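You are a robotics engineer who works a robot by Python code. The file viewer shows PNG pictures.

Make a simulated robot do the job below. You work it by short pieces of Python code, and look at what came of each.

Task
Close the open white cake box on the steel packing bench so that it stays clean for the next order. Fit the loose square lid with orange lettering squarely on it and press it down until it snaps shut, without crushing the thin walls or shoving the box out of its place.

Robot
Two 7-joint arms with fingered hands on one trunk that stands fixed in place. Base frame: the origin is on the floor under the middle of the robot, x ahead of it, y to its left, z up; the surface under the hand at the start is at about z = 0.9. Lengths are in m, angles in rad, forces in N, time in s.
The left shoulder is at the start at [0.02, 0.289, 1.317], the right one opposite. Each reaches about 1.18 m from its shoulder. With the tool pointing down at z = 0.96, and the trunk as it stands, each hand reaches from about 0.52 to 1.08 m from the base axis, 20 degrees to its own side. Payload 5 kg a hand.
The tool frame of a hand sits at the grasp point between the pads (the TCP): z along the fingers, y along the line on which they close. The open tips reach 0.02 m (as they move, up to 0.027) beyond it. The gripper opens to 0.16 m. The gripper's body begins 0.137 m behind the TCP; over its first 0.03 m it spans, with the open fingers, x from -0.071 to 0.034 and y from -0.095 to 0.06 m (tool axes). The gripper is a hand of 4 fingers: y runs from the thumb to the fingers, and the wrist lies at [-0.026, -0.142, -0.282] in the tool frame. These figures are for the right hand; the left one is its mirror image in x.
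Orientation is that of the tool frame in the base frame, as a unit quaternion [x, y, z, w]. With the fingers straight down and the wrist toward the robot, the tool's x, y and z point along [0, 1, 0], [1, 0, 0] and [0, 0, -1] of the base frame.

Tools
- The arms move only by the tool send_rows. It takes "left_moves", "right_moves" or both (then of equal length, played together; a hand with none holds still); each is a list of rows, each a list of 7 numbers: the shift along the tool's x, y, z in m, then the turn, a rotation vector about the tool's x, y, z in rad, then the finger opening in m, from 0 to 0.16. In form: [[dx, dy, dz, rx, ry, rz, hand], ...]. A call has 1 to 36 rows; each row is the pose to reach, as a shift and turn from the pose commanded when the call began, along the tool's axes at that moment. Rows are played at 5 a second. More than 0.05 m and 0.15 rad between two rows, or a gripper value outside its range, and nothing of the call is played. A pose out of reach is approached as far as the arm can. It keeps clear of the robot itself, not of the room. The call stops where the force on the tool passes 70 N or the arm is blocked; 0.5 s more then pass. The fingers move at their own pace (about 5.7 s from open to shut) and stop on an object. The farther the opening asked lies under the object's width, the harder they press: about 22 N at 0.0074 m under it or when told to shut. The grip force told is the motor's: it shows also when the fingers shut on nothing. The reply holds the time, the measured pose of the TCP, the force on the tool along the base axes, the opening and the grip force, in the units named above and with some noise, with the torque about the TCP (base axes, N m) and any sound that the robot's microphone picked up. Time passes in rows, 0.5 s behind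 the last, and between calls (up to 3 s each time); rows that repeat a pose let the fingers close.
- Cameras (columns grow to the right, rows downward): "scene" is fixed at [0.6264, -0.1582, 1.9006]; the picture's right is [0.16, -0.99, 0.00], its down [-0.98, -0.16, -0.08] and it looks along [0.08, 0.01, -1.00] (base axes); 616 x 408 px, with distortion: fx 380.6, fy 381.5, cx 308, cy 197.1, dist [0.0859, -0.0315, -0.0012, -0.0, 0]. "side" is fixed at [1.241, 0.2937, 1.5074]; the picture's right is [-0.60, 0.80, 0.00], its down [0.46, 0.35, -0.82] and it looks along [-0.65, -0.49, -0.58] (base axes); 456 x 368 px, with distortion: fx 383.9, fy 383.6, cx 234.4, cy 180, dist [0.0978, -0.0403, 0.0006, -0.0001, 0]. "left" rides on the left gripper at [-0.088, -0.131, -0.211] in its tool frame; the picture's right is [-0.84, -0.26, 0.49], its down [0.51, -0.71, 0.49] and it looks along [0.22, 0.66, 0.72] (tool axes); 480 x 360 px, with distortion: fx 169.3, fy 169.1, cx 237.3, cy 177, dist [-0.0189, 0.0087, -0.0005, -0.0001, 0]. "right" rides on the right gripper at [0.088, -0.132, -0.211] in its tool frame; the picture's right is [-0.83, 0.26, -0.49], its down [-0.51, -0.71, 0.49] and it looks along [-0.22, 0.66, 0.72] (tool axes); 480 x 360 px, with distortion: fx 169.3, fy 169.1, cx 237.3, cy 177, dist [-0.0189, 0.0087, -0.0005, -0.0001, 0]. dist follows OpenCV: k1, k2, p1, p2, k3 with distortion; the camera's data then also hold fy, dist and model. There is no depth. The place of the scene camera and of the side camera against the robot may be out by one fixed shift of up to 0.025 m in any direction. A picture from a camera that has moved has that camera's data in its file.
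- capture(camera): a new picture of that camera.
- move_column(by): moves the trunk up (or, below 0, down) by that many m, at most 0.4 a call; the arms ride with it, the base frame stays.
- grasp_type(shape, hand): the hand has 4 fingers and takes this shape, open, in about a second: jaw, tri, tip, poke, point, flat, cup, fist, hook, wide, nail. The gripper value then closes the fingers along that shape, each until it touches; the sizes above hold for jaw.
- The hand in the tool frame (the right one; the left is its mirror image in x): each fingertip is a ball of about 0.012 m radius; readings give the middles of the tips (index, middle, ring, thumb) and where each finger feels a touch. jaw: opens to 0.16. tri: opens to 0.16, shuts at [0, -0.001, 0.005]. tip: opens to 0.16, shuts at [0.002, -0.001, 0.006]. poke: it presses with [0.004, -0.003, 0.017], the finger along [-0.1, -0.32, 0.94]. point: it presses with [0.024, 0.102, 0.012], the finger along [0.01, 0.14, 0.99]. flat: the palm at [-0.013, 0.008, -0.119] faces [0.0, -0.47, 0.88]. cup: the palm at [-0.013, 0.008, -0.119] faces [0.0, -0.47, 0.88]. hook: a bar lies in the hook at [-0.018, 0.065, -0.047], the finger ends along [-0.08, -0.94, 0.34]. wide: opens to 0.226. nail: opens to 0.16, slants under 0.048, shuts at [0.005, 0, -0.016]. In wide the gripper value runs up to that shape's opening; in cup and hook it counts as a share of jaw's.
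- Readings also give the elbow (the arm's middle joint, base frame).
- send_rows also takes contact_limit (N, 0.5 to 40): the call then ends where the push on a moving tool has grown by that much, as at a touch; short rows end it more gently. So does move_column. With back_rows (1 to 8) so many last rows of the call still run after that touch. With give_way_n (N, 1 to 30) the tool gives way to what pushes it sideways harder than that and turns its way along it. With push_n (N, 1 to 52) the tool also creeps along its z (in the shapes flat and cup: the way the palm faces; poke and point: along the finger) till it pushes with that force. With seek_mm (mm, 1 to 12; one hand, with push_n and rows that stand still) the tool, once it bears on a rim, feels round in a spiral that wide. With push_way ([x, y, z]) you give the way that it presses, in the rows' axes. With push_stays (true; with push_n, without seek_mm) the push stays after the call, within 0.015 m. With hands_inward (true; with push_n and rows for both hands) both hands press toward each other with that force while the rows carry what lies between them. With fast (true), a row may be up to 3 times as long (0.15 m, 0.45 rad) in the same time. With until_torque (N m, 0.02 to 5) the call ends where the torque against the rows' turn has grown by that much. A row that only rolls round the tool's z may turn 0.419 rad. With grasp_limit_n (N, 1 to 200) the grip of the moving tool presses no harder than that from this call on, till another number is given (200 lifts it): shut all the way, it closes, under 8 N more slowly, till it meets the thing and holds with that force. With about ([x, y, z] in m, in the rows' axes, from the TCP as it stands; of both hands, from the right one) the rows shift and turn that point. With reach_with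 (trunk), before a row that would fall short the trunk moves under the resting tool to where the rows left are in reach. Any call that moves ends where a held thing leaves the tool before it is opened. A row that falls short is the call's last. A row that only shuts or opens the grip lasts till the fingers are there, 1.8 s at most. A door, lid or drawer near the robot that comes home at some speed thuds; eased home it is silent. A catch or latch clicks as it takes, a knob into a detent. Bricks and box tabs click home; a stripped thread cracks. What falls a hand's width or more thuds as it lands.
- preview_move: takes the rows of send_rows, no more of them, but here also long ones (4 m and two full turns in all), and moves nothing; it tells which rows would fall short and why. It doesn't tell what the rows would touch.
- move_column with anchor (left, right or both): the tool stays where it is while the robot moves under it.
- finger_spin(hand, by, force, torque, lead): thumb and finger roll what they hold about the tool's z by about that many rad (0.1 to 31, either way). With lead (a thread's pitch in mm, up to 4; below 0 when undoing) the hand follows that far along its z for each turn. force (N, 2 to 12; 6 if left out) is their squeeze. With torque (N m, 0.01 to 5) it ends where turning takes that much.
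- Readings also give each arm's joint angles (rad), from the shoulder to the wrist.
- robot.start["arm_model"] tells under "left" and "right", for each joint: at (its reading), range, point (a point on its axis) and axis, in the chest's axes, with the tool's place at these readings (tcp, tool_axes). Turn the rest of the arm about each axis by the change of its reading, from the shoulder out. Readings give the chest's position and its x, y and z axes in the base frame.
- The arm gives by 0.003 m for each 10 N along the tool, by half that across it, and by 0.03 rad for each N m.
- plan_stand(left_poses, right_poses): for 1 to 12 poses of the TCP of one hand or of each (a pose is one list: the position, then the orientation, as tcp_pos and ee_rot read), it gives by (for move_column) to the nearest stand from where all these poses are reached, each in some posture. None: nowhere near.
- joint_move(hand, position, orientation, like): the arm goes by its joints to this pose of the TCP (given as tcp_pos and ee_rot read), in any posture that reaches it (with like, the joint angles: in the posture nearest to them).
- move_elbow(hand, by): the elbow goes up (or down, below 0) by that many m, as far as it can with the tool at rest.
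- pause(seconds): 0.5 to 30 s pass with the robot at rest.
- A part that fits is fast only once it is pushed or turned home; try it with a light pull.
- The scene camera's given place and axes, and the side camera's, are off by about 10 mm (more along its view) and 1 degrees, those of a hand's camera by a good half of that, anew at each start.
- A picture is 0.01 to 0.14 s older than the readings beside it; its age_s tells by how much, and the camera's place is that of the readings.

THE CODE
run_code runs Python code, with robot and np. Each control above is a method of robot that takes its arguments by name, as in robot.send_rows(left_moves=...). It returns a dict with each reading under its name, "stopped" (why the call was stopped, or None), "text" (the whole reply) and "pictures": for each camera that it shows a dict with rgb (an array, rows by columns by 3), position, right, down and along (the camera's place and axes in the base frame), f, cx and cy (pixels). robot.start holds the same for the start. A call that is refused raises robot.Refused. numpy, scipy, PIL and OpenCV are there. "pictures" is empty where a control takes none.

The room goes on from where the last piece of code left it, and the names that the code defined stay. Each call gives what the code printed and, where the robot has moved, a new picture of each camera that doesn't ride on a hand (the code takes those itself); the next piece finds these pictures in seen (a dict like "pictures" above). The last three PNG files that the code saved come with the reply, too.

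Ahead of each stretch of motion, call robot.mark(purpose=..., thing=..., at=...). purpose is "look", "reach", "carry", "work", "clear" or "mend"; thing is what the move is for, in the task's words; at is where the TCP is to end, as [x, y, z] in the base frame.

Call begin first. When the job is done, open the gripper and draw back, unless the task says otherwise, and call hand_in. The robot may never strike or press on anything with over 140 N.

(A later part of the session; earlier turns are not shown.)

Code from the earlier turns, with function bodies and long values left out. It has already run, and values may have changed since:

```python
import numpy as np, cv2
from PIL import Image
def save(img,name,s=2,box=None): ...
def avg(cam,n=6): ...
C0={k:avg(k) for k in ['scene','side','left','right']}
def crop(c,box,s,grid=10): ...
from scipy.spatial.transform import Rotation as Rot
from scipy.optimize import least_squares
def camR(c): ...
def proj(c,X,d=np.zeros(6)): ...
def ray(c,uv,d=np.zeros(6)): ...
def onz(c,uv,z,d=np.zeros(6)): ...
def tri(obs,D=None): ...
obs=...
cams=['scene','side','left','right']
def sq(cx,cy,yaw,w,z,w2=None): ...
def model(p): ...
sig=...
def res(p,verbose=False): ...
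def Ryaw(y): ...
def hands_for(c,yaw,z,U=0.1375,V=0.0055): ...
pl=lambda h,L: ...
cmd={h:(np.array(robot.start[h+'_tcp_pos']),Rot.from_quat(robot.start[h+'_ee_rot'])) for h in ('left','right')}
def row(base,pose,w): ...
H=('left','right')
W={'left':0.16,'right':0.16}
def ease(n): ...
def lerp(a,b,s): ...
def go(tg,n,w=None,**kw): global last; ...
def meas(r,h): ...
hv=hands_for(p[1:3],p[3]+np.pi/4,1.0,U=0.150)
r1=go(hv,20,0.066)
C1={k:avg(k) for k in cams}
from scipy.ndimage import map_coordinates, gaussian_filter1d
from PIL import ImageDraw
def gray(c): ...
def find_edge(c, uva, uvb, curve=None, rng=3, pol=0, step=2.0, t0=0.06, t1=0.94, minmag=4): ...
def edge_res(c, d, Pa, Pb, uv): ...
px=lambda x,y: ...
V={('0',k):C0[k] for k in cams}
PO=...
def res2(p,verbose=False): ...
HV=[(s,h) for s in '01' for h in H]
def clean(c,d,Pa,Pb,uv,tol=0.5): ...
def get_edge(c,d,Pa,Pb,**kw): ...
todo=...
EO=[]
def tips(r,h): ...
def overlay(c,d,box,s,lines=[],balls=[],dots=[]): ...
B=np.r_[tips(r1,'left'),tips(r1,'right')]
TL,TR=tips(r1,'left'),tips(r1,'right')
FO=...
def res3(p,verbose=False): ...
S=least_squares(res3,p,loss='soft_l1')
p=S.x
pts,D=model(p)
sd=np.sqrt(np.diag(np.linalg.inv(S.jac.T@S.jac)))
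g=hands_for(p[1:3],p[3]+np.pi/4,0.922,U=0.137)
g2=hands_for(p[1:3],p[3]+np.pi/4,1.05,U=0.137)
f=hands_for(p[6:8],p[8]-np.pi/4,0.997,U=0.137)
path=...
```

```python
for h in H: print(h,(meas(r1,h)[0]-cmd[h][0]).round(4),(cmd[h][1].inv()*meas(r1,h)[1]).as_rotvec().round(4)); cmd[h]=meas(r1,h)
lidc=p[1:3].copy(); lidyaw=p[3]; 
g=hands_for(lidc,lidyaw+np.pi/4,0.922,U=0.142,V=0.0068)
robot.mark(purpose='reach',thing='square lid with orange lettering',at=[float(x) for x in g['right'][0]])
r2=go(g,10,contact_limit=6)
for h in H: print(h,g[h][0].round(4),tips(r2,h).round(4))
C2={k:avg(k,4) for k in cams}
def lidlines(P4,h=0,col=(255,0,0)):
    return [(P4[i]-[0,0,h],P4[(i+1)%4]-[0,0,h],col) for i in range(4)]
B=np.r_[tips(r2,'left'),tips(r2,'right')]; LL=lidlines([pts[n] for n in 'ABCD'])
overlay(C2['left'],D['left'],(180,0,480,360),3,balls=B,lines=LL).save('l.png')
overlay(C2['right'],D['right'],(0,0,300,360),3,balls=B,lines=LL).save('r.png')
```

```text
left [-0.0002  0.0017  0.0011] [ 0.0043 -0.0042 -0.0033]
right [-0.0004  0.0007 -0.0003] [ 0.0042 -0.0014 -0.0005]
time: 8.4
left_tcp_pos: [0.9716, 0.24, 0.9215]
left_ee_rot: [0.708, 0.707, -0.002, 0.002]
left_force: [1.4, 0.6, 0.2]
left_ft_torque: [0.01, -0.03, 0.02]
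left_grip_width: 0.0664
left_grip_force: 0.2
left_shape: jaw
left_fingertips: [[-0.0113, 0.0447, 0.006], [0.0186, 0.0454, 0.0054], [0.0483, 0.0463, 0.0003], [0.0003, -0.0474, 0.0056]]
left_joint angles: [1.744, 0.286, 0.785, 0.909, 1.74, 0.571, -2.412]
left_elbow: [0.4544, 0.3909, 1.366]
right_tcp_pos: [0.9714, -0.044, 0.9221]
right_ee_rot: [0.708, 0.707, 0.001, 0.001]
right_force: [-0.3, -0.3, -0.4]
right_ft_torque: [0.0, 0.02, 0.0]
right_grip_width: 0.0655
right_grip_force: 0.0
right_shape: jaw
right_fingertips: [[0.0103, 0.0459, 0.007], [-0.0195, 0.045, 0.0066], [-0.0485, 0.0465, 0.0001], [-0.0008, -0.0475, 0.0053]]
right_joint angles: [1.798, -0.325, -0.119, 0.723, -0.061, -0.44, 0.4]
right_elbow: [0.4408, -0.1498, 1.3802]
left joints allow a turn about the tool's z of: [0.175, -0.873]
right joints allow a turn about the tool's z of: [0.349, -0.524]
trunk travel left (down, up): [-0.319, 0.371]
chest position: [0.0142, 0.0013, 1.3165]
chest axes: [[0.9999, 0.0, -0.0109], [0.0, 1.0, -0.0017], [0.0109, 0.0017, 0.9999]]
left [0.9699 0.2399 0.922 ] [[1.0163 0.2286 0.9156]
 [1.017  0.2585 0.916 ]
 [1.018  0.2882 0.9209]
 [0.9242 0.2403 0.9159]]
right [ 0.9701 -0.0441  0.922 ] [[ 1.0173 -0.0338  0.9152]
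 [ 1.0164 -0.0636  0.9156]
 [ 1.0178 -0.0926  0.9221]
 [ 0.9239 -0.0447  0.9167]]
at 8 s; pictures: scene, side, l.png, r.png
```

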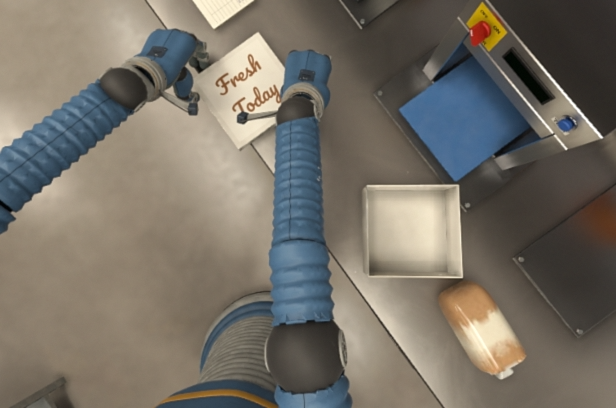

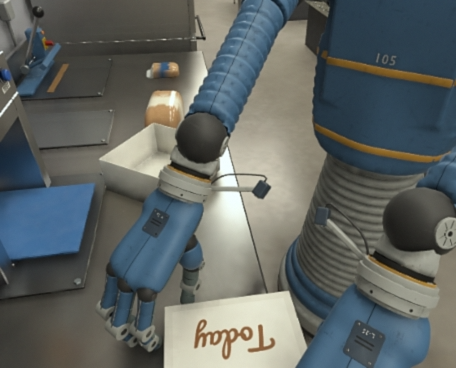

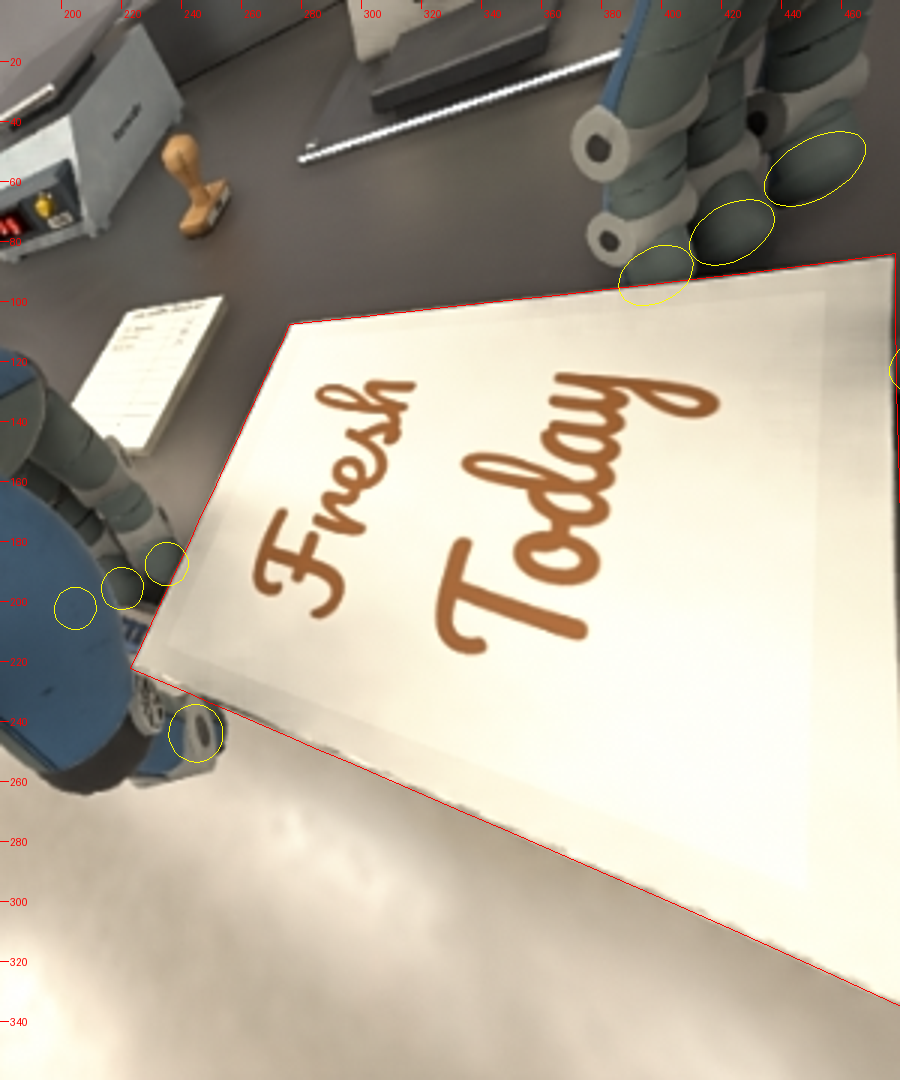

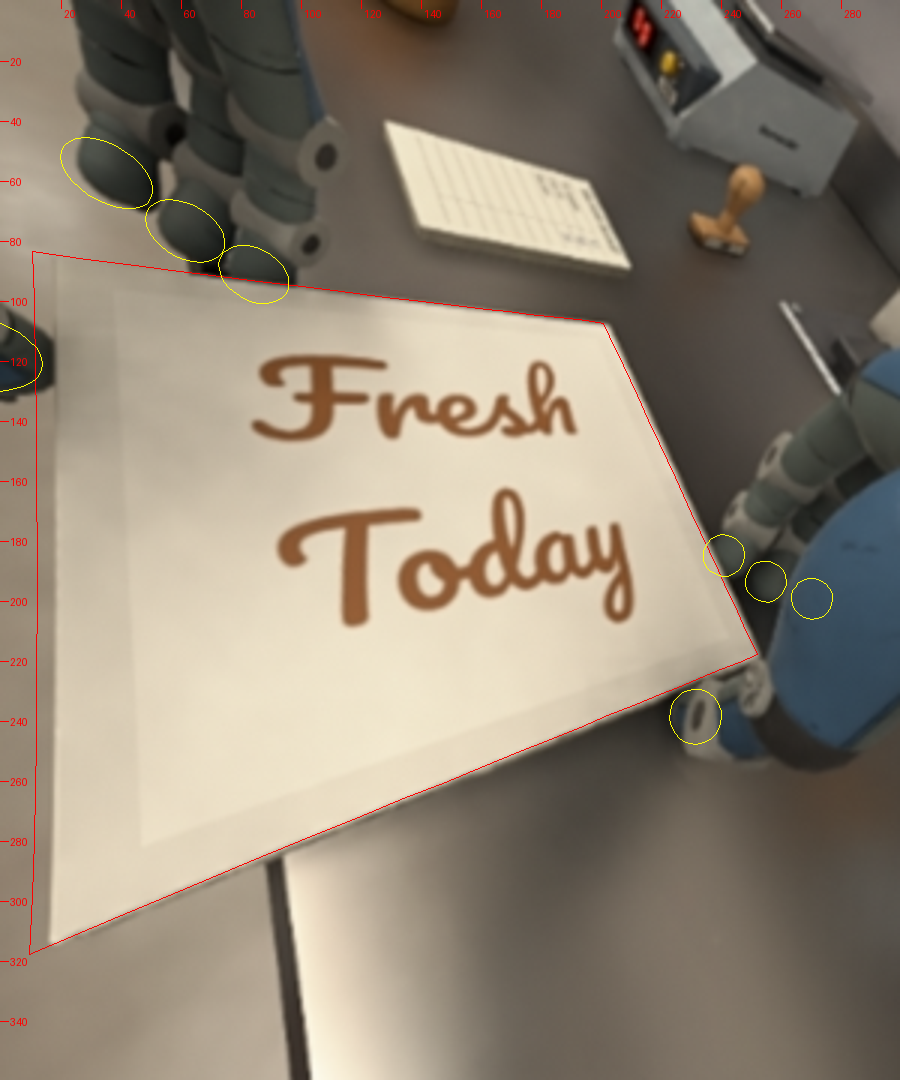

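```python
for i in range(3):
    c=robot.capture(camera='right')['pictures']['right']; print(c['position'],c['right'],c['along'])
def camintool(c,P_,R_): return R_.inv().apply(c['position']-P_), R_.inv()*Rot.from_matrix(camR(c).T)
MT={}
for h in H:
    MT[h]=camintool(C0[h],*meas(robot.start,h))
    for C,r in((C0,robot.start),(C1,r1),(C2,r2)):
        a,b=camintool(C[h],*meas(r,h)); print(h,a.round(4),(MT[h][1].inv()*b).as_rotvec().round(4))
LW=p[4]; LH=p[5]
def corners(q,w=None):
    w=w or LW
    Rm=Rot.from_euler('xy',q[4:6])*Rot.from_euler('z',q[3])
    return q[:3]+Rm.apply(np.array([(1,1,0),(1,-1,0),(-1,-1,0),(-1,1,0)])*w/2)
def fit_lid(views,q0,rngs=(7,2),prior=None,verbose=True):
    q=np.array(q0,float)
    for rng in rngs:
        E=[]; P4=corners(q)
        for c,d,ids in views:
            for i in ids:
                uv=get_edge(c,d,P4[i],P4[(i+1)%4],rng=rng,pol=-1)
                if len(uv)>=5: E.append((c,d,i,uv))
        def rr(q):
            P4=corners(q); return np.concatenate([edge_res(c,d,P4[i],P4[(i+1)%4],uv) for c,d,i,uv in E]+[(q-q0)/(prior if prior is not None else 1.0)])
        s=least_squares(rr,q,loss='soft_l1',f_scale=0.3); q=s.x
    if verbose: print([(i,len(uv)) for c,d,i,uv in E],'rms',np.std(s.fun).round(3))
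    return q,E
q0=np.r_[lidc,p[0]+p[5],lidyaw,0,0]
for C in (C1,C2):
  for h in H: print(h,fit_lid([(C[h],D[h],range(4))],q0)[0].round(4))
```

```text
[0.8377 0.0448 1.1321] [ 0.2549 -0.8335  0.4902] [ 0.6589 -0.2214 -0.719 ]
[0.8377 0.0448 1.1321] [ 0.2549 -0.8335  0.4902] [ 0.6589 -0.2214 -0.719 ]
[0.8377 0.0448 1.1321] [ 0.2549 -0.8335  0.4902] [ 0.6589 -0.2214 -0.719 ]
left [-0.0893 -0.1311 -0.2118] [0. 0. 0.]
left [-0.0895 -0.1313 -0.2113] [ 0.0008 -0.0014  0.0024]
left [-0.0899 -0.1326 -0.2105] [-0.0018 -0.0042  0.0025]
right [ 0.0877 -0.1325 -0.2099] [0. 0. 0.]
right [ 0.0898 -0.1328 -0.2113] [ 0.0018 -0.002  -0.0011]
right [ 0.0886 -0.1332 -0.2104] [ 0.0002  0.0026 -0.0007]
[(0, 70), (1, 80), (2, 74), (3, 47)] rms 0.176
left [ 0.9635  0.0981  0.925  -0.7848 -0.0012  0.002 ]
[(0, 46), (1, 85), (2, 72), (3, 56)] rms 0.17
right [ 0.9632  0.0978  0.9256 -0.7853  0.002  -0.0022]
[(0, 89), (2, 86), (3, 55)] rms 0.179
left [ 0.9656  0.0979  0.9228 -0.7947 -0.0077 -0.0015]
[(0, 54), (1, 103), (2, 92), (3, 75)] rms 0.178
right [ 9.649e-01  9.500e-02  9.248e-01 -7.935e-01 -1.000e-04 -1.900e-03]
at 8 s; pictures: none, as the robot has not moved
```

```python
for C in (C0,C1,C2):
    print(fit_lid([(C['scene'],D['scene'],range(4)),(C['side'],D['side'],range(3))],q0,rngs=(3,2),prior=np.array([1,1,1e-5,1,1e-5,1e-5]))[0].round(4))
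a=crop(C1['side'],(90,250,320,368),5); b=crop(C2['side'],(90,250,320,368),5)
im=Image.new('RGB',(a.width,a.height*2)); im.paste(a,(0,0)); im.paste(b,(0,a.height)); im.save('a.png')
a=crop(C2['left'],(200,165,270,270),8); b=crop(C2['right'],(205,165,275,270),8)
im=Image.new('RGB',(a.width*2,a.height)); im.paste(a,(0,0)); im.paste(b,(a.width,0)); im.save('b.png')
```

```text
[(0, 38), (1, 38), (2, 29), (3, 31), (0, 24), (1, 37), (2, 35)] rms 0.115
[ 0.9632  0.0979  0.9254 -0.7845 -0.      0.    ]
[(0, 22), (1, 21), (2, 38), (3, 38), (0, 24), (1, 56), (2, 21)] rms 0.163
[ 0.9632  0.0979  0.9254 -0.785  -0.      0.    ]
[(0, 22), (1, 21), (2, 26), (3, 38), (0, 24), (1, 56), (2, 27)] rms 0.191
[ 0.9644  0.0964  0.9254 -0.7896 -0.      0.    ]
at 8 s; pictures: a.png, b.png
```

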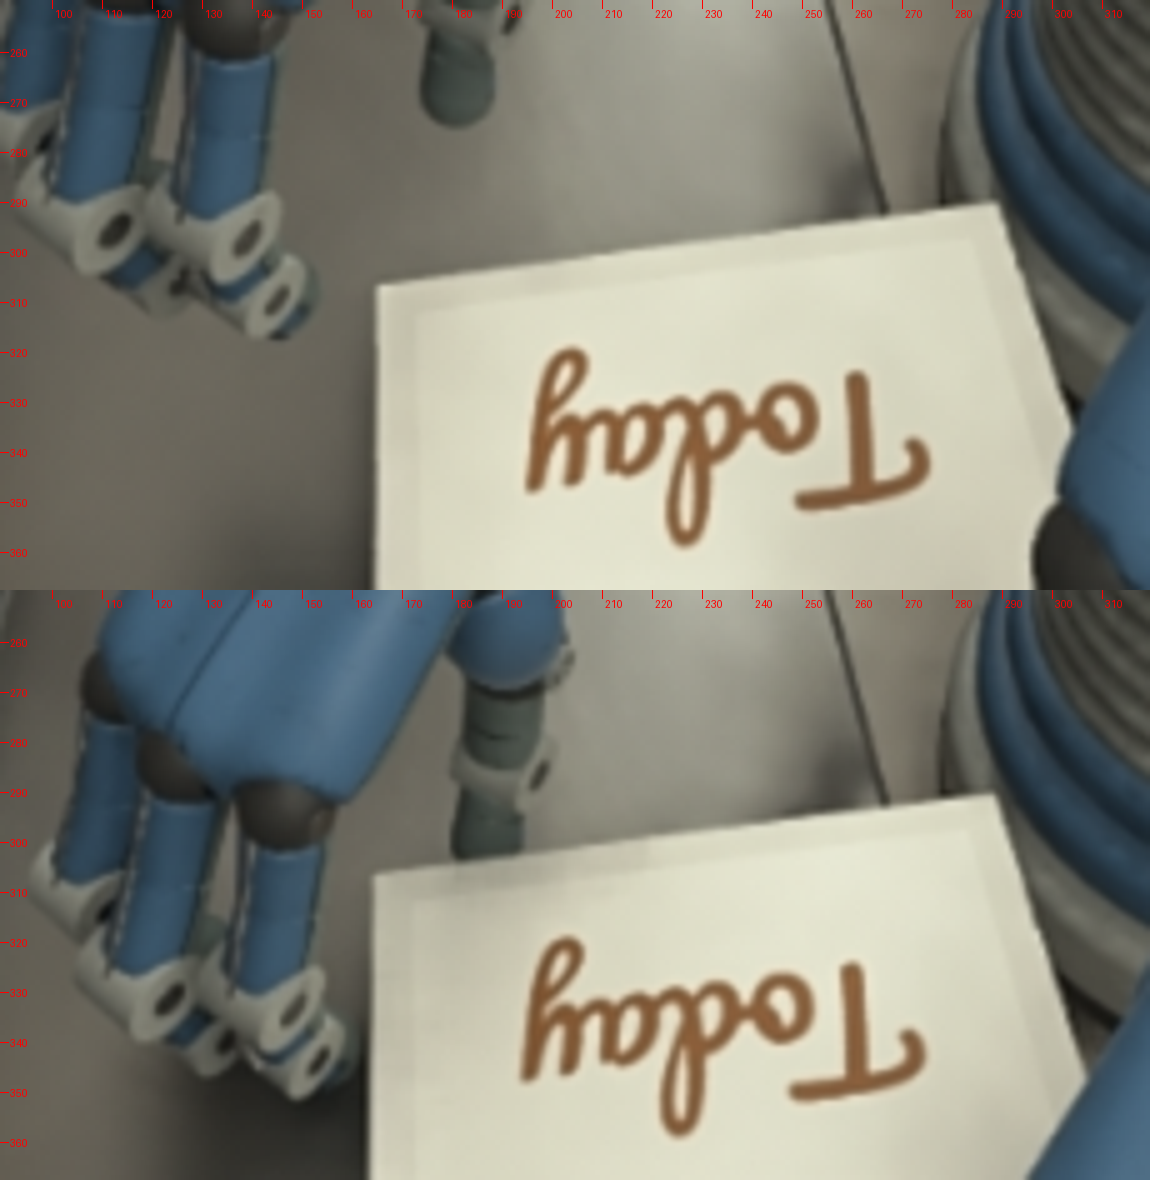

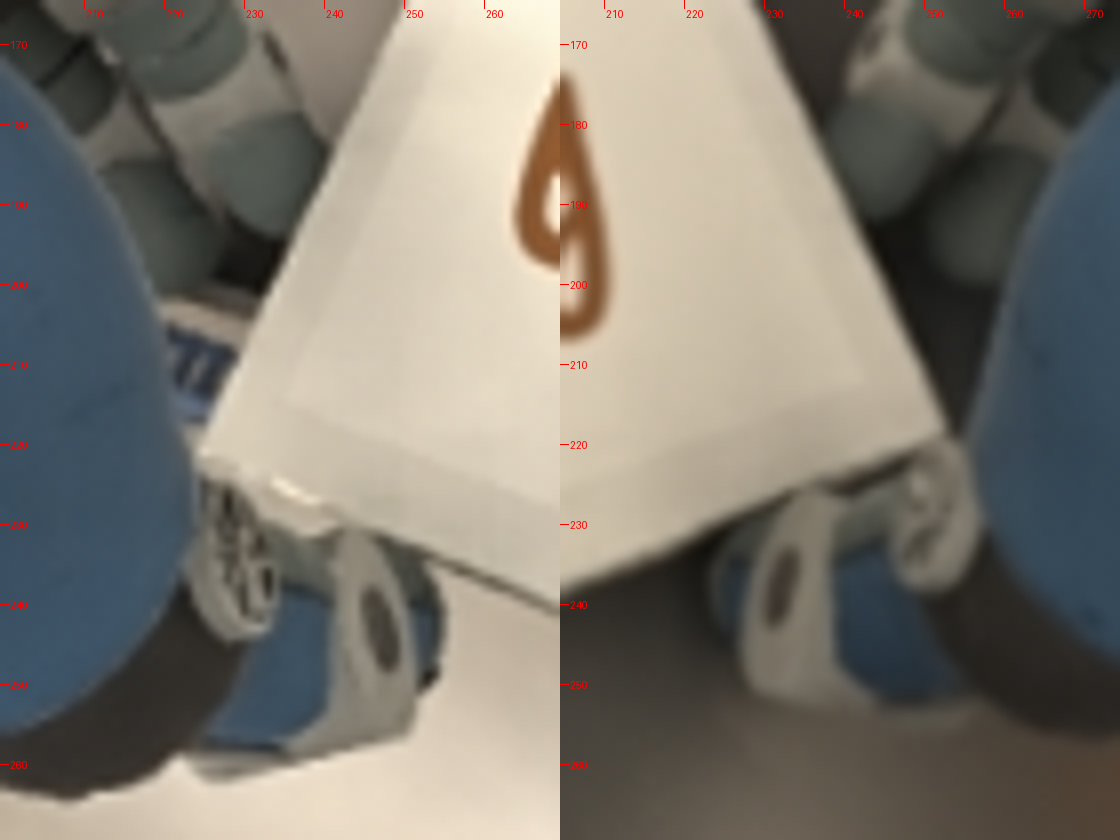

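```python
def shifted(P_,dv): return (P_[0]+np.array(dv),P_[1])
tg={'left':shifted(cmd['left'],[-0.0025,-0.0042,0]),'right':shifted(cmd['right'],[-0.0028,0.0034,0])}
r3=go(tg,3)
for h in H: print(h,tips(r3,h).round(4))
```

```text
time: 10.4
left_tcp_pos: [0.9678, 0.2352, 0.9233]
left_ee_rot: [0.707, 0.707, 0.0, 0.002]
left_force: [0.5, 1.7, 0.2]
left_ft_torque: [-0.01, -0.03, 0.02]
left_grip_width: 0.0667
left_grip_force: 0.1
left_shape: jaw
left_fingertips: [[-0.0111, 0.0442, 0.0067], [0.0186, 0.0454, 0.0054], [0.0483, 0.0463, 0.0003], [0.0003, -0.0474, 0.0056]]
left_touch: [[-0.0193, 0.0367, 0.0061], -, -, -]
left_joint angles: [1.763, 0.288, 0.77, 0.942, 1.719, 0.565, -2.37]
left_elbow: [0.4524, 0.3927, 1.3739]
right_tcp_pos: [0.9663, -0.0415, 0.9232]
right_ee_rot: [0.708, 0.707, 0.002, 0.002]
right_force: [-0.1, -1.9, -0.3]
right_ft_torque: [-0.03, -0.05, 0.0]
right_grip_width: 0.0655
right_grip_force: 0.1
right_shape: jaw
right_fingertips: [[0.0103, 0.0459, 0.007], [-0.0195, 0.045, 0.0066], [-0.0485, 0.0465, 0.0001], [-0.0008, -0.0475, 0.0053]]
right_touch: [-, -, -, [0.0088, -0.0372, 0.0054]]
right_joint angles: [1.812, -0.333, -0.119, 0.747, -0.059, -0.428, 0.407]
right_elbow: [0.4392, -0.1474, 1.3859]
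left joints allow a turn about the tool's z of: [0.175, -0.873]
right joints allow a turn about the tool's z of: [0.349, -0.524]
trunk travel left (down, up): [-0.319, 0.371]
chest position: [0.0139, 0.0012, 1.3166]
chest axes: [[0.9999, 0.0, -0.0107], [0.0, 1.0, -0.0017], [0.0107, 0.0017, 0.9999]]
left [[1.012  0.2241 0.9168]
 [1.0132 0.2538 0.918 ]
 [1.0141 0.2835 0.923 ]
 [0.9204 0.2355 0.9176]]
right [[ 1.0123 -0.0313  0.9165]
 [ 1.0113 -0.0611  0.9169]
 [ 1.0127 -0.0901  0.9234]
 [ 0.9188 -0.0422  0.9176]]
at 10 s; pictures: scene, side
```

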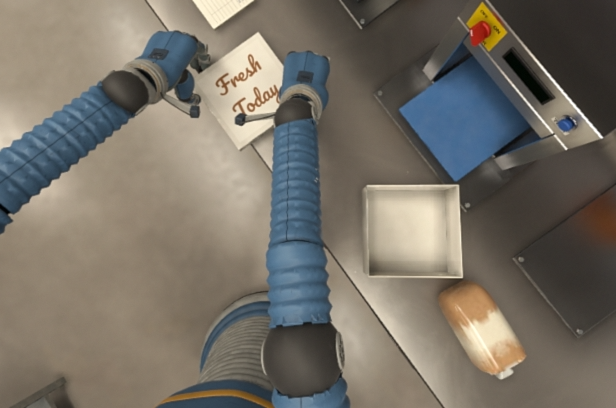

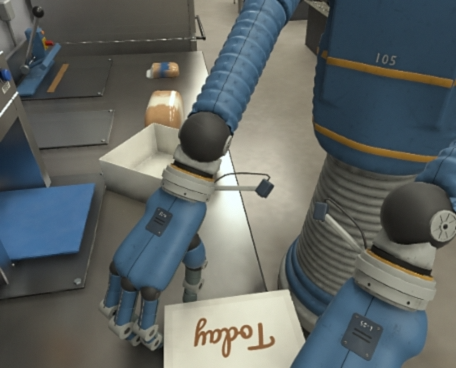

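```python
def about_pt(r,mid):
    P_,R_=meas(r,'right'); return [float(x) for x in R_.inv().apply(mid-P_)]
mid=(meas(r3,'left')[0]+meas(r3,'right')[0])/2
still=[[0,0,0,0,0,0,0.066]]*6
r4=robot.send_rows(left_moves=still,right_moves=still,push_n=7,hands_inward=True,about=about_pt(r3,mid)); print(r4['text'])
for h in H: print(h,tips(r4,h).round(4))
C4={k:avg(k,4) for k in cams}
q4=fit_lid([(C4['scene'],D['scene'],range(4)),(C4['side'],D['side'],range(3))],q0,rngs=(3,2),prior=np.array([1,1,1e-5,1,1e-5,1e-5]))[0]; print(q4.round(4))
for h in H: print(h,fit_lid([(C4[h],D[h],range(4))],q4)[0].round(4))
a=crop(C4['left'],(0,0,480,360),1.6,50); b=crop(C4['right'],(0,0,480,360),1.6,50)
def side_by(*ims):
    im=Image.new('RGB',(sum(i.width for i in ims),max(i.height for i in ims))); x=0
    for i in ims: im.paste(i,(x,0)); x+=i.width
    return im
side_by(a,b).save('a.png')
```

```text
time: 12.0
left_tcp_pos: [0.9662, 0.2313, 0.9234]
left_ee_rot: [0.705, 0.709, 0.001, -0.001]
left_force: [1.1, 6.8, -0.7]
left_mean force: [0.33, 4.54, 0.13]
left_ft_torque: [0.06, -0.02, 0.12]
left_grip_width: 0.0667
left_grip_force: 0.0
left_shape: jaw
left_fingertips: [[-0.0099, 0.0457, 0.0063], [0.0186, 0.0454, 0.0054], [0.0483, 0.0463, 0.0003], [0.0011, -0.0469, 0.005]]
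left_touch: [[-0.0171, 0.0375, 0.0066], -, -, [-0.0077, -0.0392, 0.0056]]
left_joint angles: [1.763, 0.279, 0.766, 0.942, 1.714, 0.569, -2.354]
left_elbow: [0.4509, 0.3891, 1.3748]
right_tcp_pos: [0.9666, -0.038, 0.9236]
right_ee_rot: [0.708, 0.707, -0.001, 0.003]
right_force: [-0.8, -7.2, -0.2]
right_mean force: [-0.42, -4.39, -0.09]
right_ft_torque: [-0.03, -0.05, 0.1]
right_grip_width: 0.0667
right_grip_force: 0.1
right_shape: jaw
right_fingertips: [[0.011, 0.0466, 0.0064], [-0.0195, 0.045, 0.0066], [-0.0485, 0.0465, 0.0001], [-0.0003, -0.0475, 0.0055]]
right_touch: [[0.0178, 0.0379, 0.0071], -, -, [0.007, -0.0401, 0.0041]]
right_joint angles: [1.81, -0.339, -0.122, 0.74, -0.061, -0.436, 0.412]
right_elbow: [0.4397, -0.1443, 1.3806]
left joints allow a turn about the tool's z of: [0.175, -0.873]
right joints allow a turn about the tool's z of: [0.349, -0.524]
trunk travel left (down, up): [-0.319, 0.371]
chest position: [0.014, 0.0012, 1.3166]
chest axes: [[0.9999, 0.0, -0.0108], [0.0, 1.0, -0.0017], [0.0108, 0.0017, 0.9999]]
left [[1.012  0.2217 0.9171]
 [1.0115 0.2502 0.9181]
 [1.0122 0.2799 0.9232]
 [0.9193 0.2321 0.9184]]
right [[ 1.0132 -0.0271  0.9173]
 [ 1.0116 -0.0576  0.9172]
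 [ 1.013  -0.0866  0.9239]
 [ 0.9191 -0.0383  0.918 ]]
[(0, 18), (1, 19), (2, 25), (3, 36), (0, 25), (1, 55), (2, 22)] rms 0.398
[ 0.9619  0.0941  0.9254 -0.8019 -0.      0.    ]
[(0, 87), (1, 106), (2, 86), (3, 55)] rms 0.265
left [ 9.627e-01  9.660e-02  9.269e-01 -7.974e-01 -5.000e-04  3.700e-03]
[(0, 54), (1, 101), (2, 84), (3, 78)] rms 0.221
right [ 0.9631  0.0934  0.9256 -0.8043  0.0014  0.001 ]
at 12 s; pictures: scene, side, a.png
```

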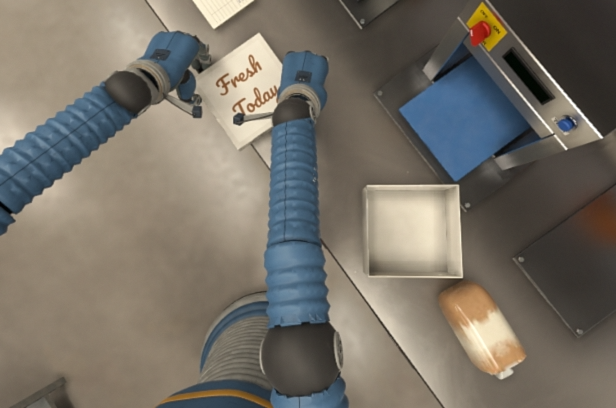

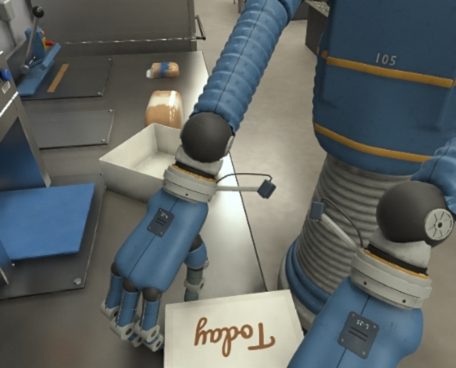

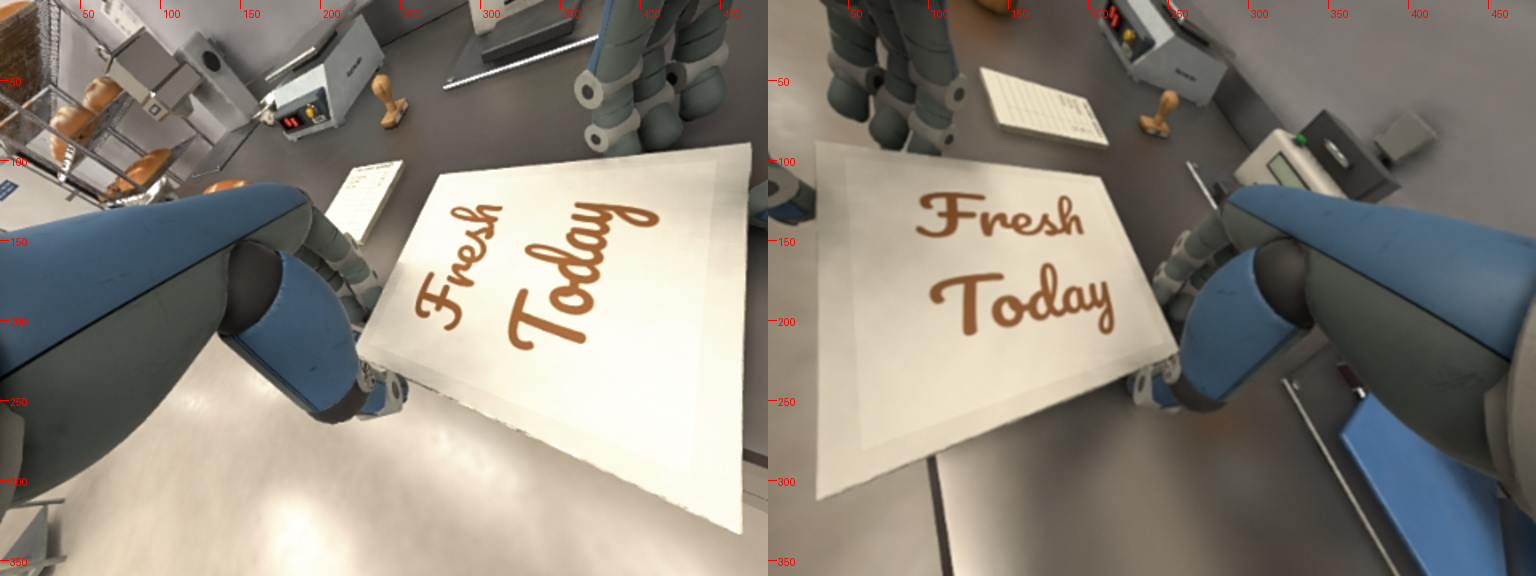

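```python
def carry(r,centre,steps,push=7,**kw):
    # steps: list of (shift in base axes, rotation vector in base axes) of the lid about 'centre'
    global last
    mv={}
    for h in H:
        Ri=meas(r,h)[1].inv()
        mv[h+'_moves']=[list(map(float,np.r_[Ri.apply(dv),Ri.apply(rv),W[h]])) for dv,rv in steps]
    if kw.pop('preview',False): return robot.preview_move(**mv,about=about_pt(r,centre))
    if push: kw.update(push_n=push,hands_inward=True)
    last=robot.send_rows(**mv,about=about_pt(r,centre),**kw); print(last['text']); return last
robot.mark(purpose='carry',thing='square lid with orange lettering',at=[0.584,-0.48,1.0])
mid=(meas(r4,'left')[0]+meas(r4,'right')[0])/2
r5=carry(r4,mid,[(np.array([0,0,0.05])*s,np.zeros(3)) for s in ease(7)])
C5={k:avg(k,4) for k in cams}
q5=q4+[0,0,0.05,0,0,0]
for h in H: print(h,fit_lid([(C5[h],D[h],range(4))],q5)[0].round(4))
side_by(crop(C5['left'],(0,0,480,360),1.6,50),crop(C5['right'],(0,0,480,360),1.6,50)).save('a.png')
```

```text
time: 14.1
left_tcp_pos: [0.9667, 0.2336, 0.9726]
left_ee_rot: [0.707, 0.708, 0.002, -0.002]
left_force: [0.5, 7.9, -0.9]
left_ft_torque: [0.04, 0.07, 0.1]
left_grip_width: 0.0669
left_grip_force: 0.1
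left_shape: jaw
left_fingertips: [[-0.0111, 0.0455, 0.0061], [0.0186, 0.0454, 0.0054], [0.0483, 0.0463, 0.0003], [-0.0006, -0.0471, 0.0054]]
left_touch: [[-0.0168, 0.0388, 0.0054], -, -, [-0.0092, -0.039, 0.0042]]
left_joint angles: [1.822, 0.298, 0.799, 0.967, 1.737, 0.632, -2.396]
left_elbow: [0.4463, 0.3962, 1.4013]
right_tcp_pos: [0.9672, -0.0371, 0.9735]
right_ee_rot: [0.706, 0.708, -0.001, 0.003]
right_force: [-1.8, -7.8, 0.2]
right_ft_torque: [-0.02, -0.05, 0.22]
right_grip_width: 0.0661
right_grip_force: 0.1
right_shape: jaw
right_fingertips: [[0.0114, 0.0444, 0.0067], [-0.0195, 0.045, 0.0066], [-0.0485, 0.0465, 0.0001], [0.0, -0.0467, 0.0049]]
right_touch: [[0.0178, 0.0371, 0.0065], -, -, [0.0084, -0.0387, 0.0047]]
right_joint angles: [1.894, -0.332, -0.091, 0.782, -0.049, -0.471, 0.382]
right_elbow: [0.4327, -0.1454, 1.4193]
left joints allow a turn about the tool's z of: [0.175, -0.873]
right joints allow a turn about the tool's z of: [0.524, -0.524]
trunk travel left (down, up): [-0.319, 0.371]
chest position: [0.0141, 0.0012, 1.3165]
chest axes: [[0.9999, 0.0, -0.0108], [0.0, 1.0, -0.0017], [0.0108, 0.0017, 0.9999]]
[(0, 86), (2, 88), (3, 55)] rms 0.182
left [ 0.9669  0.0979  0.9735 -0.8115 -0.0125 -0.002 ]
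[(0, 53), (1, 98), (2, 85), (3, 74)] rms 0.248
right [ 9.640e-01  9.510e-02  9.761e-01 -8.051e-01  3.700e-03  2.000e-04]
at 14 s; pictures: scene, side, a.png
```

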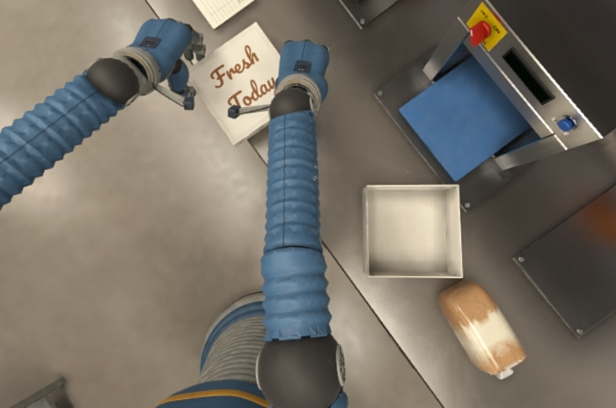

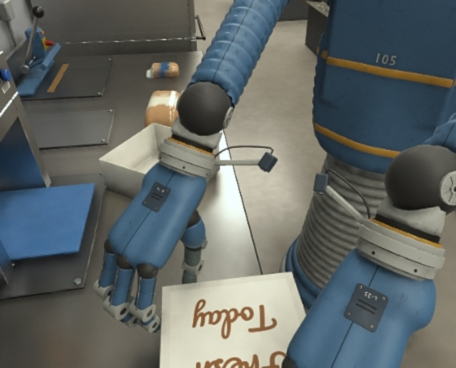

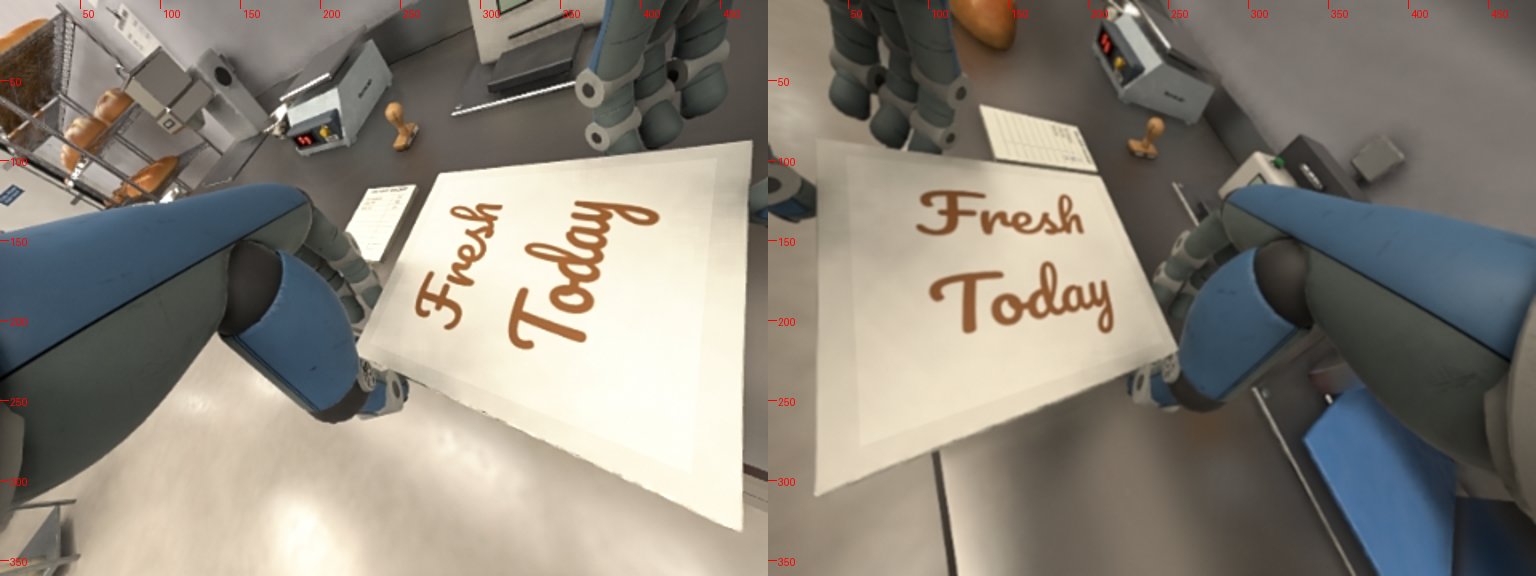

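```python
q5=fit_lid([(C5['scene'],D['scene'],range(4)),(C5['side'],D['side'],range(3))],q5,rngs=(3,2))[0]; print(q5.round(4))
box=np.r_[p[6:8],p[0]+p[10],p[8]-np.pi/2,0,0]; BW=p[9]
n=32; t=np.arange(1,n+1)/n; sm=lambda x:(lambda y:y*y*(3-2*y))(np.clip(x,0,1))
s=sm(t); dz=(1.062-0.975)*sm(t/0.33)-0.017*sm((t-0.75)/0.25)
steps=[(np.r_[(box[:2]-q5[:2])*a,z],np.array([0,0,(box[3]-q5[3])*a])) for a,z in zip(s,dz)]
ctr=np.r_[q5[:2],0.973]
pv=carry(r5,ctr,steps,preview=True); print(pv['text'])
if 'every row is in reach' in pv['text']:
    r6=carry(r5,ctr,steps)
    C6={k:avg(k,6) for k in cams}
    save(C6['left']['rgb'],'l.png',2.5); save(C6['right']['rgb'],'r.png',2.5)
```

```text
[(0, 19), (1, 19), (2, 30), (3, 31), (0, 34), (1, 58), (2, 20)] rms 0.208
[ 9.636e-01  9.560e-02  9.769e-01 -8.038e-01  5.000e-04  5.500e-03]
every row is in reach
left fingertips at the last pose, as now bent (base frame): [[0.766, -0.295, 1.038], [0.783, -0.271, 1.038], [0.8, -0.246, 1.044], [0.696, -0.233, 1.038]]
right fingertips at the last pose, as now bent (base frame): [[0.626, -0.494, 1.033], [0.609, -0.519, 1.034], [0.593, -0.543, 1.04], [0.544, -0.45, 1.035]]
time: 21.2
left_tcp_pos: [0.716, -0.2933, 1.0437]
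left_ee_rot: [0.889, 0.457, -0.005, 0.003]
left_force: [1.1, 1.3, 0.6]
left_ft_torque: [-0.22, 0.29, -0.19]
left_grip_width: 0.0671
left_grip_force: 0.1
left_shape: jaw
left_fingertips: [[-0.0108, 0.0457, 0.006], [0.0186, 0.0454, 0.0054], [0.0483, 0.0463, 0.0003], [-0.0005, -0.0468, 0.0034]]
left_joint angles: [1.941, -0.202, 1.054, 1.182, 1.655, 0.698, -2.272]
left_elbow: [0.4286, 0.165, 1.4589]
right_tcp_pos: [0.6014, -0.449, 1.0403]
right_ee_rot: [0.885, 0.466, 0.008, -0.001]
right_force: [-1.2, -1.3, -0.8]
right_ft_torque: [0.2, -0.23, 0.2]
right_grip_width: 0.0665
right_grip_force: 0.0
right_shape: jaw
right_fingertips: [[0.0106, 0.0452, 0.0061], [-0.0195, 0.045, 0.0066], [-0.0485, 0.0465, 0.0001], [-0.0003, -0.0466, 0.0036]]
right_joint angles: [2.59, -0.103, -0.323, 2.222, 0.037, 0.199, 0.419]
right_elbow: [0.2841, -0.2538, 1.6786]
left joints allow a turn about the tool's z of: [0.349, -0.873]
right joints allow a turn about the tool's z of: [0.349, -4.189]
trunk travel left (down, up): [-0.319, 0.371]
chest position: [0.0103, -0.0042, 1.317]
chest axes: [[1.0, 0.0, -0.0078], [0.0, 1.0, 0.003], [0.0078, -0.003, 1.0]]
heard: thud
at 21 s; pictures: scene, side, l.png, r.png
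```

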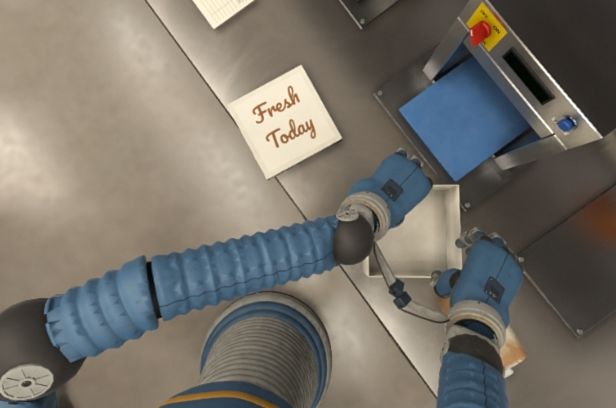

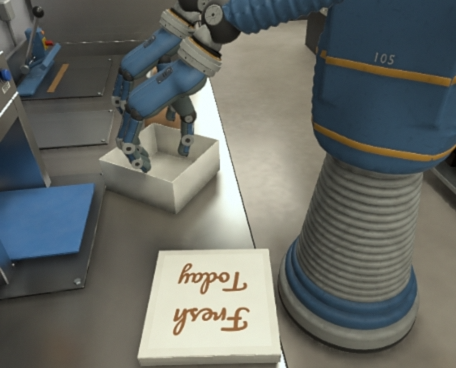

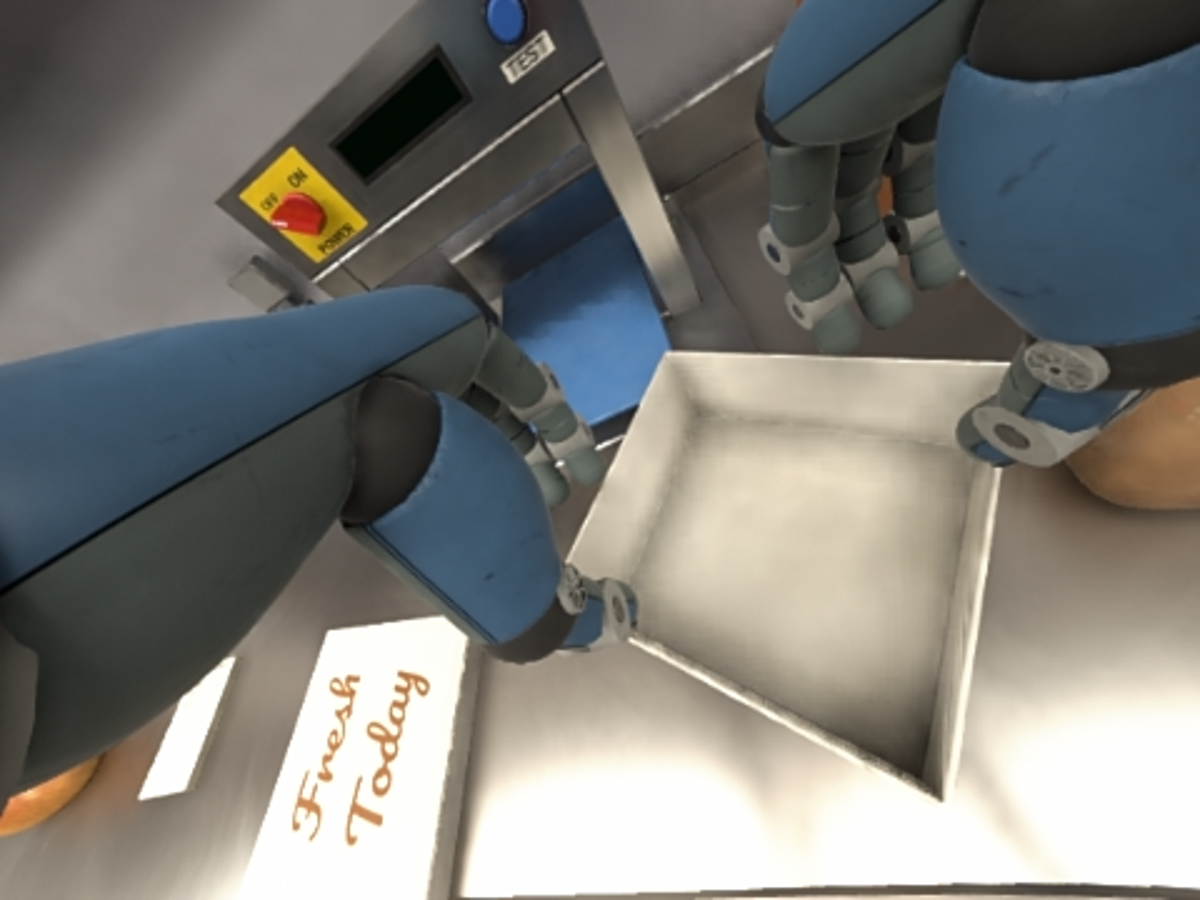

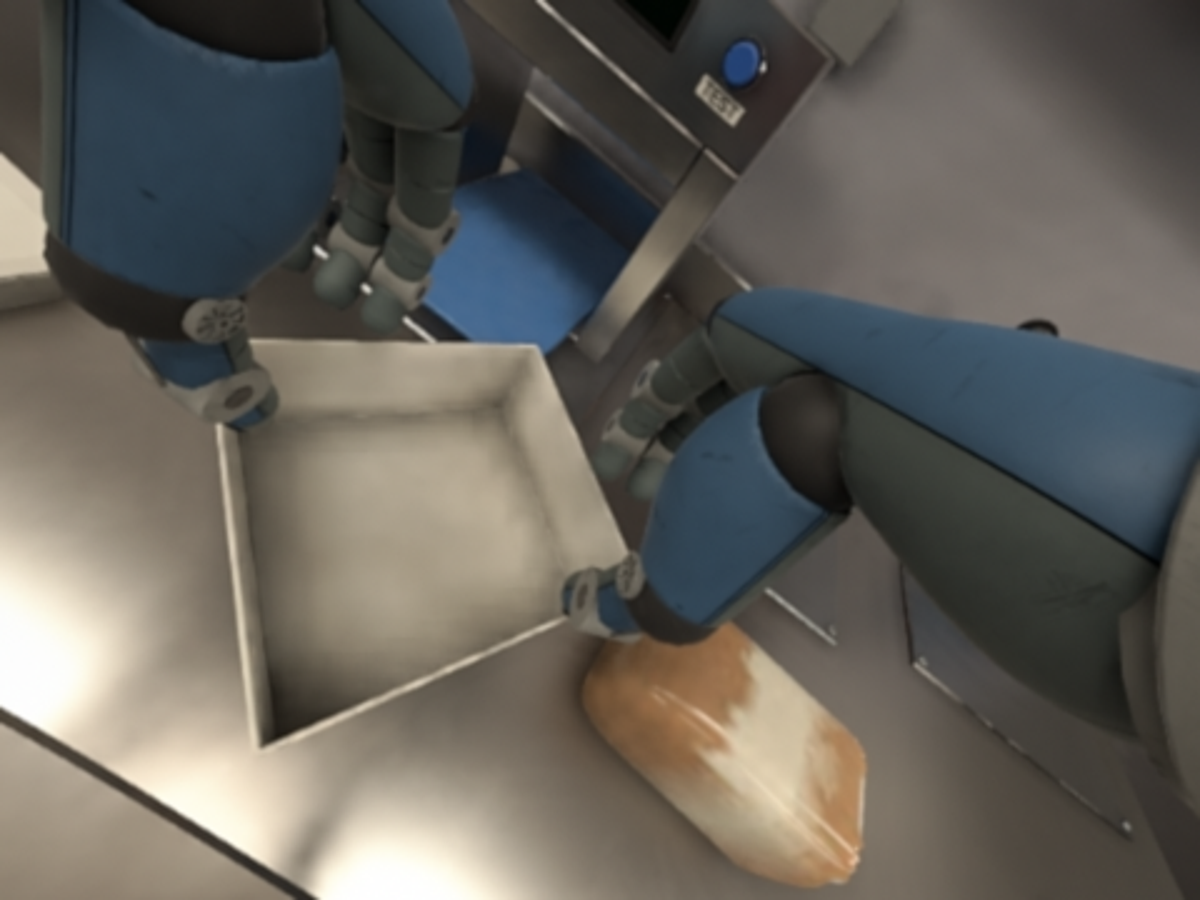

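```python
c4=onz(C6['scene'],[(301,65),(342,139),(266.5,179),(226,105)],0.9254,D['scene']); print(c4)
e=c4[0]-c4[3]; q6=np.r_[c4.mean(0),np.arctan2(e[1],e[0]),0,0]
q6=fit_lid([(C6['scene'],D['scene'],range(4)),(C6['side'],D['side'],range(4))],q6,rngs=(3,2))[0]; print('lid now',q6.round(4))
# lid relative to hand cameras before/after the lift
for h in H:
    for C in (C4,C5):
        c=dict(C4[h]); c['rgb']=C[h]['rgb']; print(h,fit_lid([(c,D[h],range(4))],q4,verbose=False)[0].round(4))
side_by(crop(C6['side'],(90,0,300,368),3),crop(C6['scene'],(330,130,530,380),4)).save('a.png')
d=np.abs(C6['scene']['rgb']-C0['scene']['rgb']); d2=np.abs(C6['side']['rgb']-C0['side']['rgb'])
side_by(crop({'rgb':d*3},(330,150,540,390),3),crop({'rgb':d2*3},(80,70,240,230),4)).save('b.png')
side_by(crop(C5['side'],(90,230,220,350),6),crop(C5['right'],(0,30,130,150),6)).save('c.png')
```

```text
[[ 1.05213286 -0.03361243  0.9254    ]
 [ 0.8704765  -0.17191036  0.9254    ]
 [ 0.73537849  0.00948301  0.9254    ]
 [ 0.9151639   0.14823658  0.9254    ]]
[(0, 38), (1, 39), (2, 35), (3, 38), (0, 49), (1, 49), (2, 48), (3, 53)] rms 0.163
lid now [ 0.8949 -0.0116  0.9254 -0.9202 -0.0044  0.0018]
left [ 9.627e-01  9.660e-02  9.269e-01 -7.974e-01 -5.000e-04  3.700e-03]
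left [ 0.9633  0.0961  0.9276 -0.7976 -0.0035  0.002 ]
right [ 0.9631  0.0934  0.9256 -0.8043  0.0014  0.001 ]
right [ 0.9644  0.0943  0.9259 -0.8092  0.0033  0.0019]
at 21 s; pictures: a.png, b.png, c.png
```

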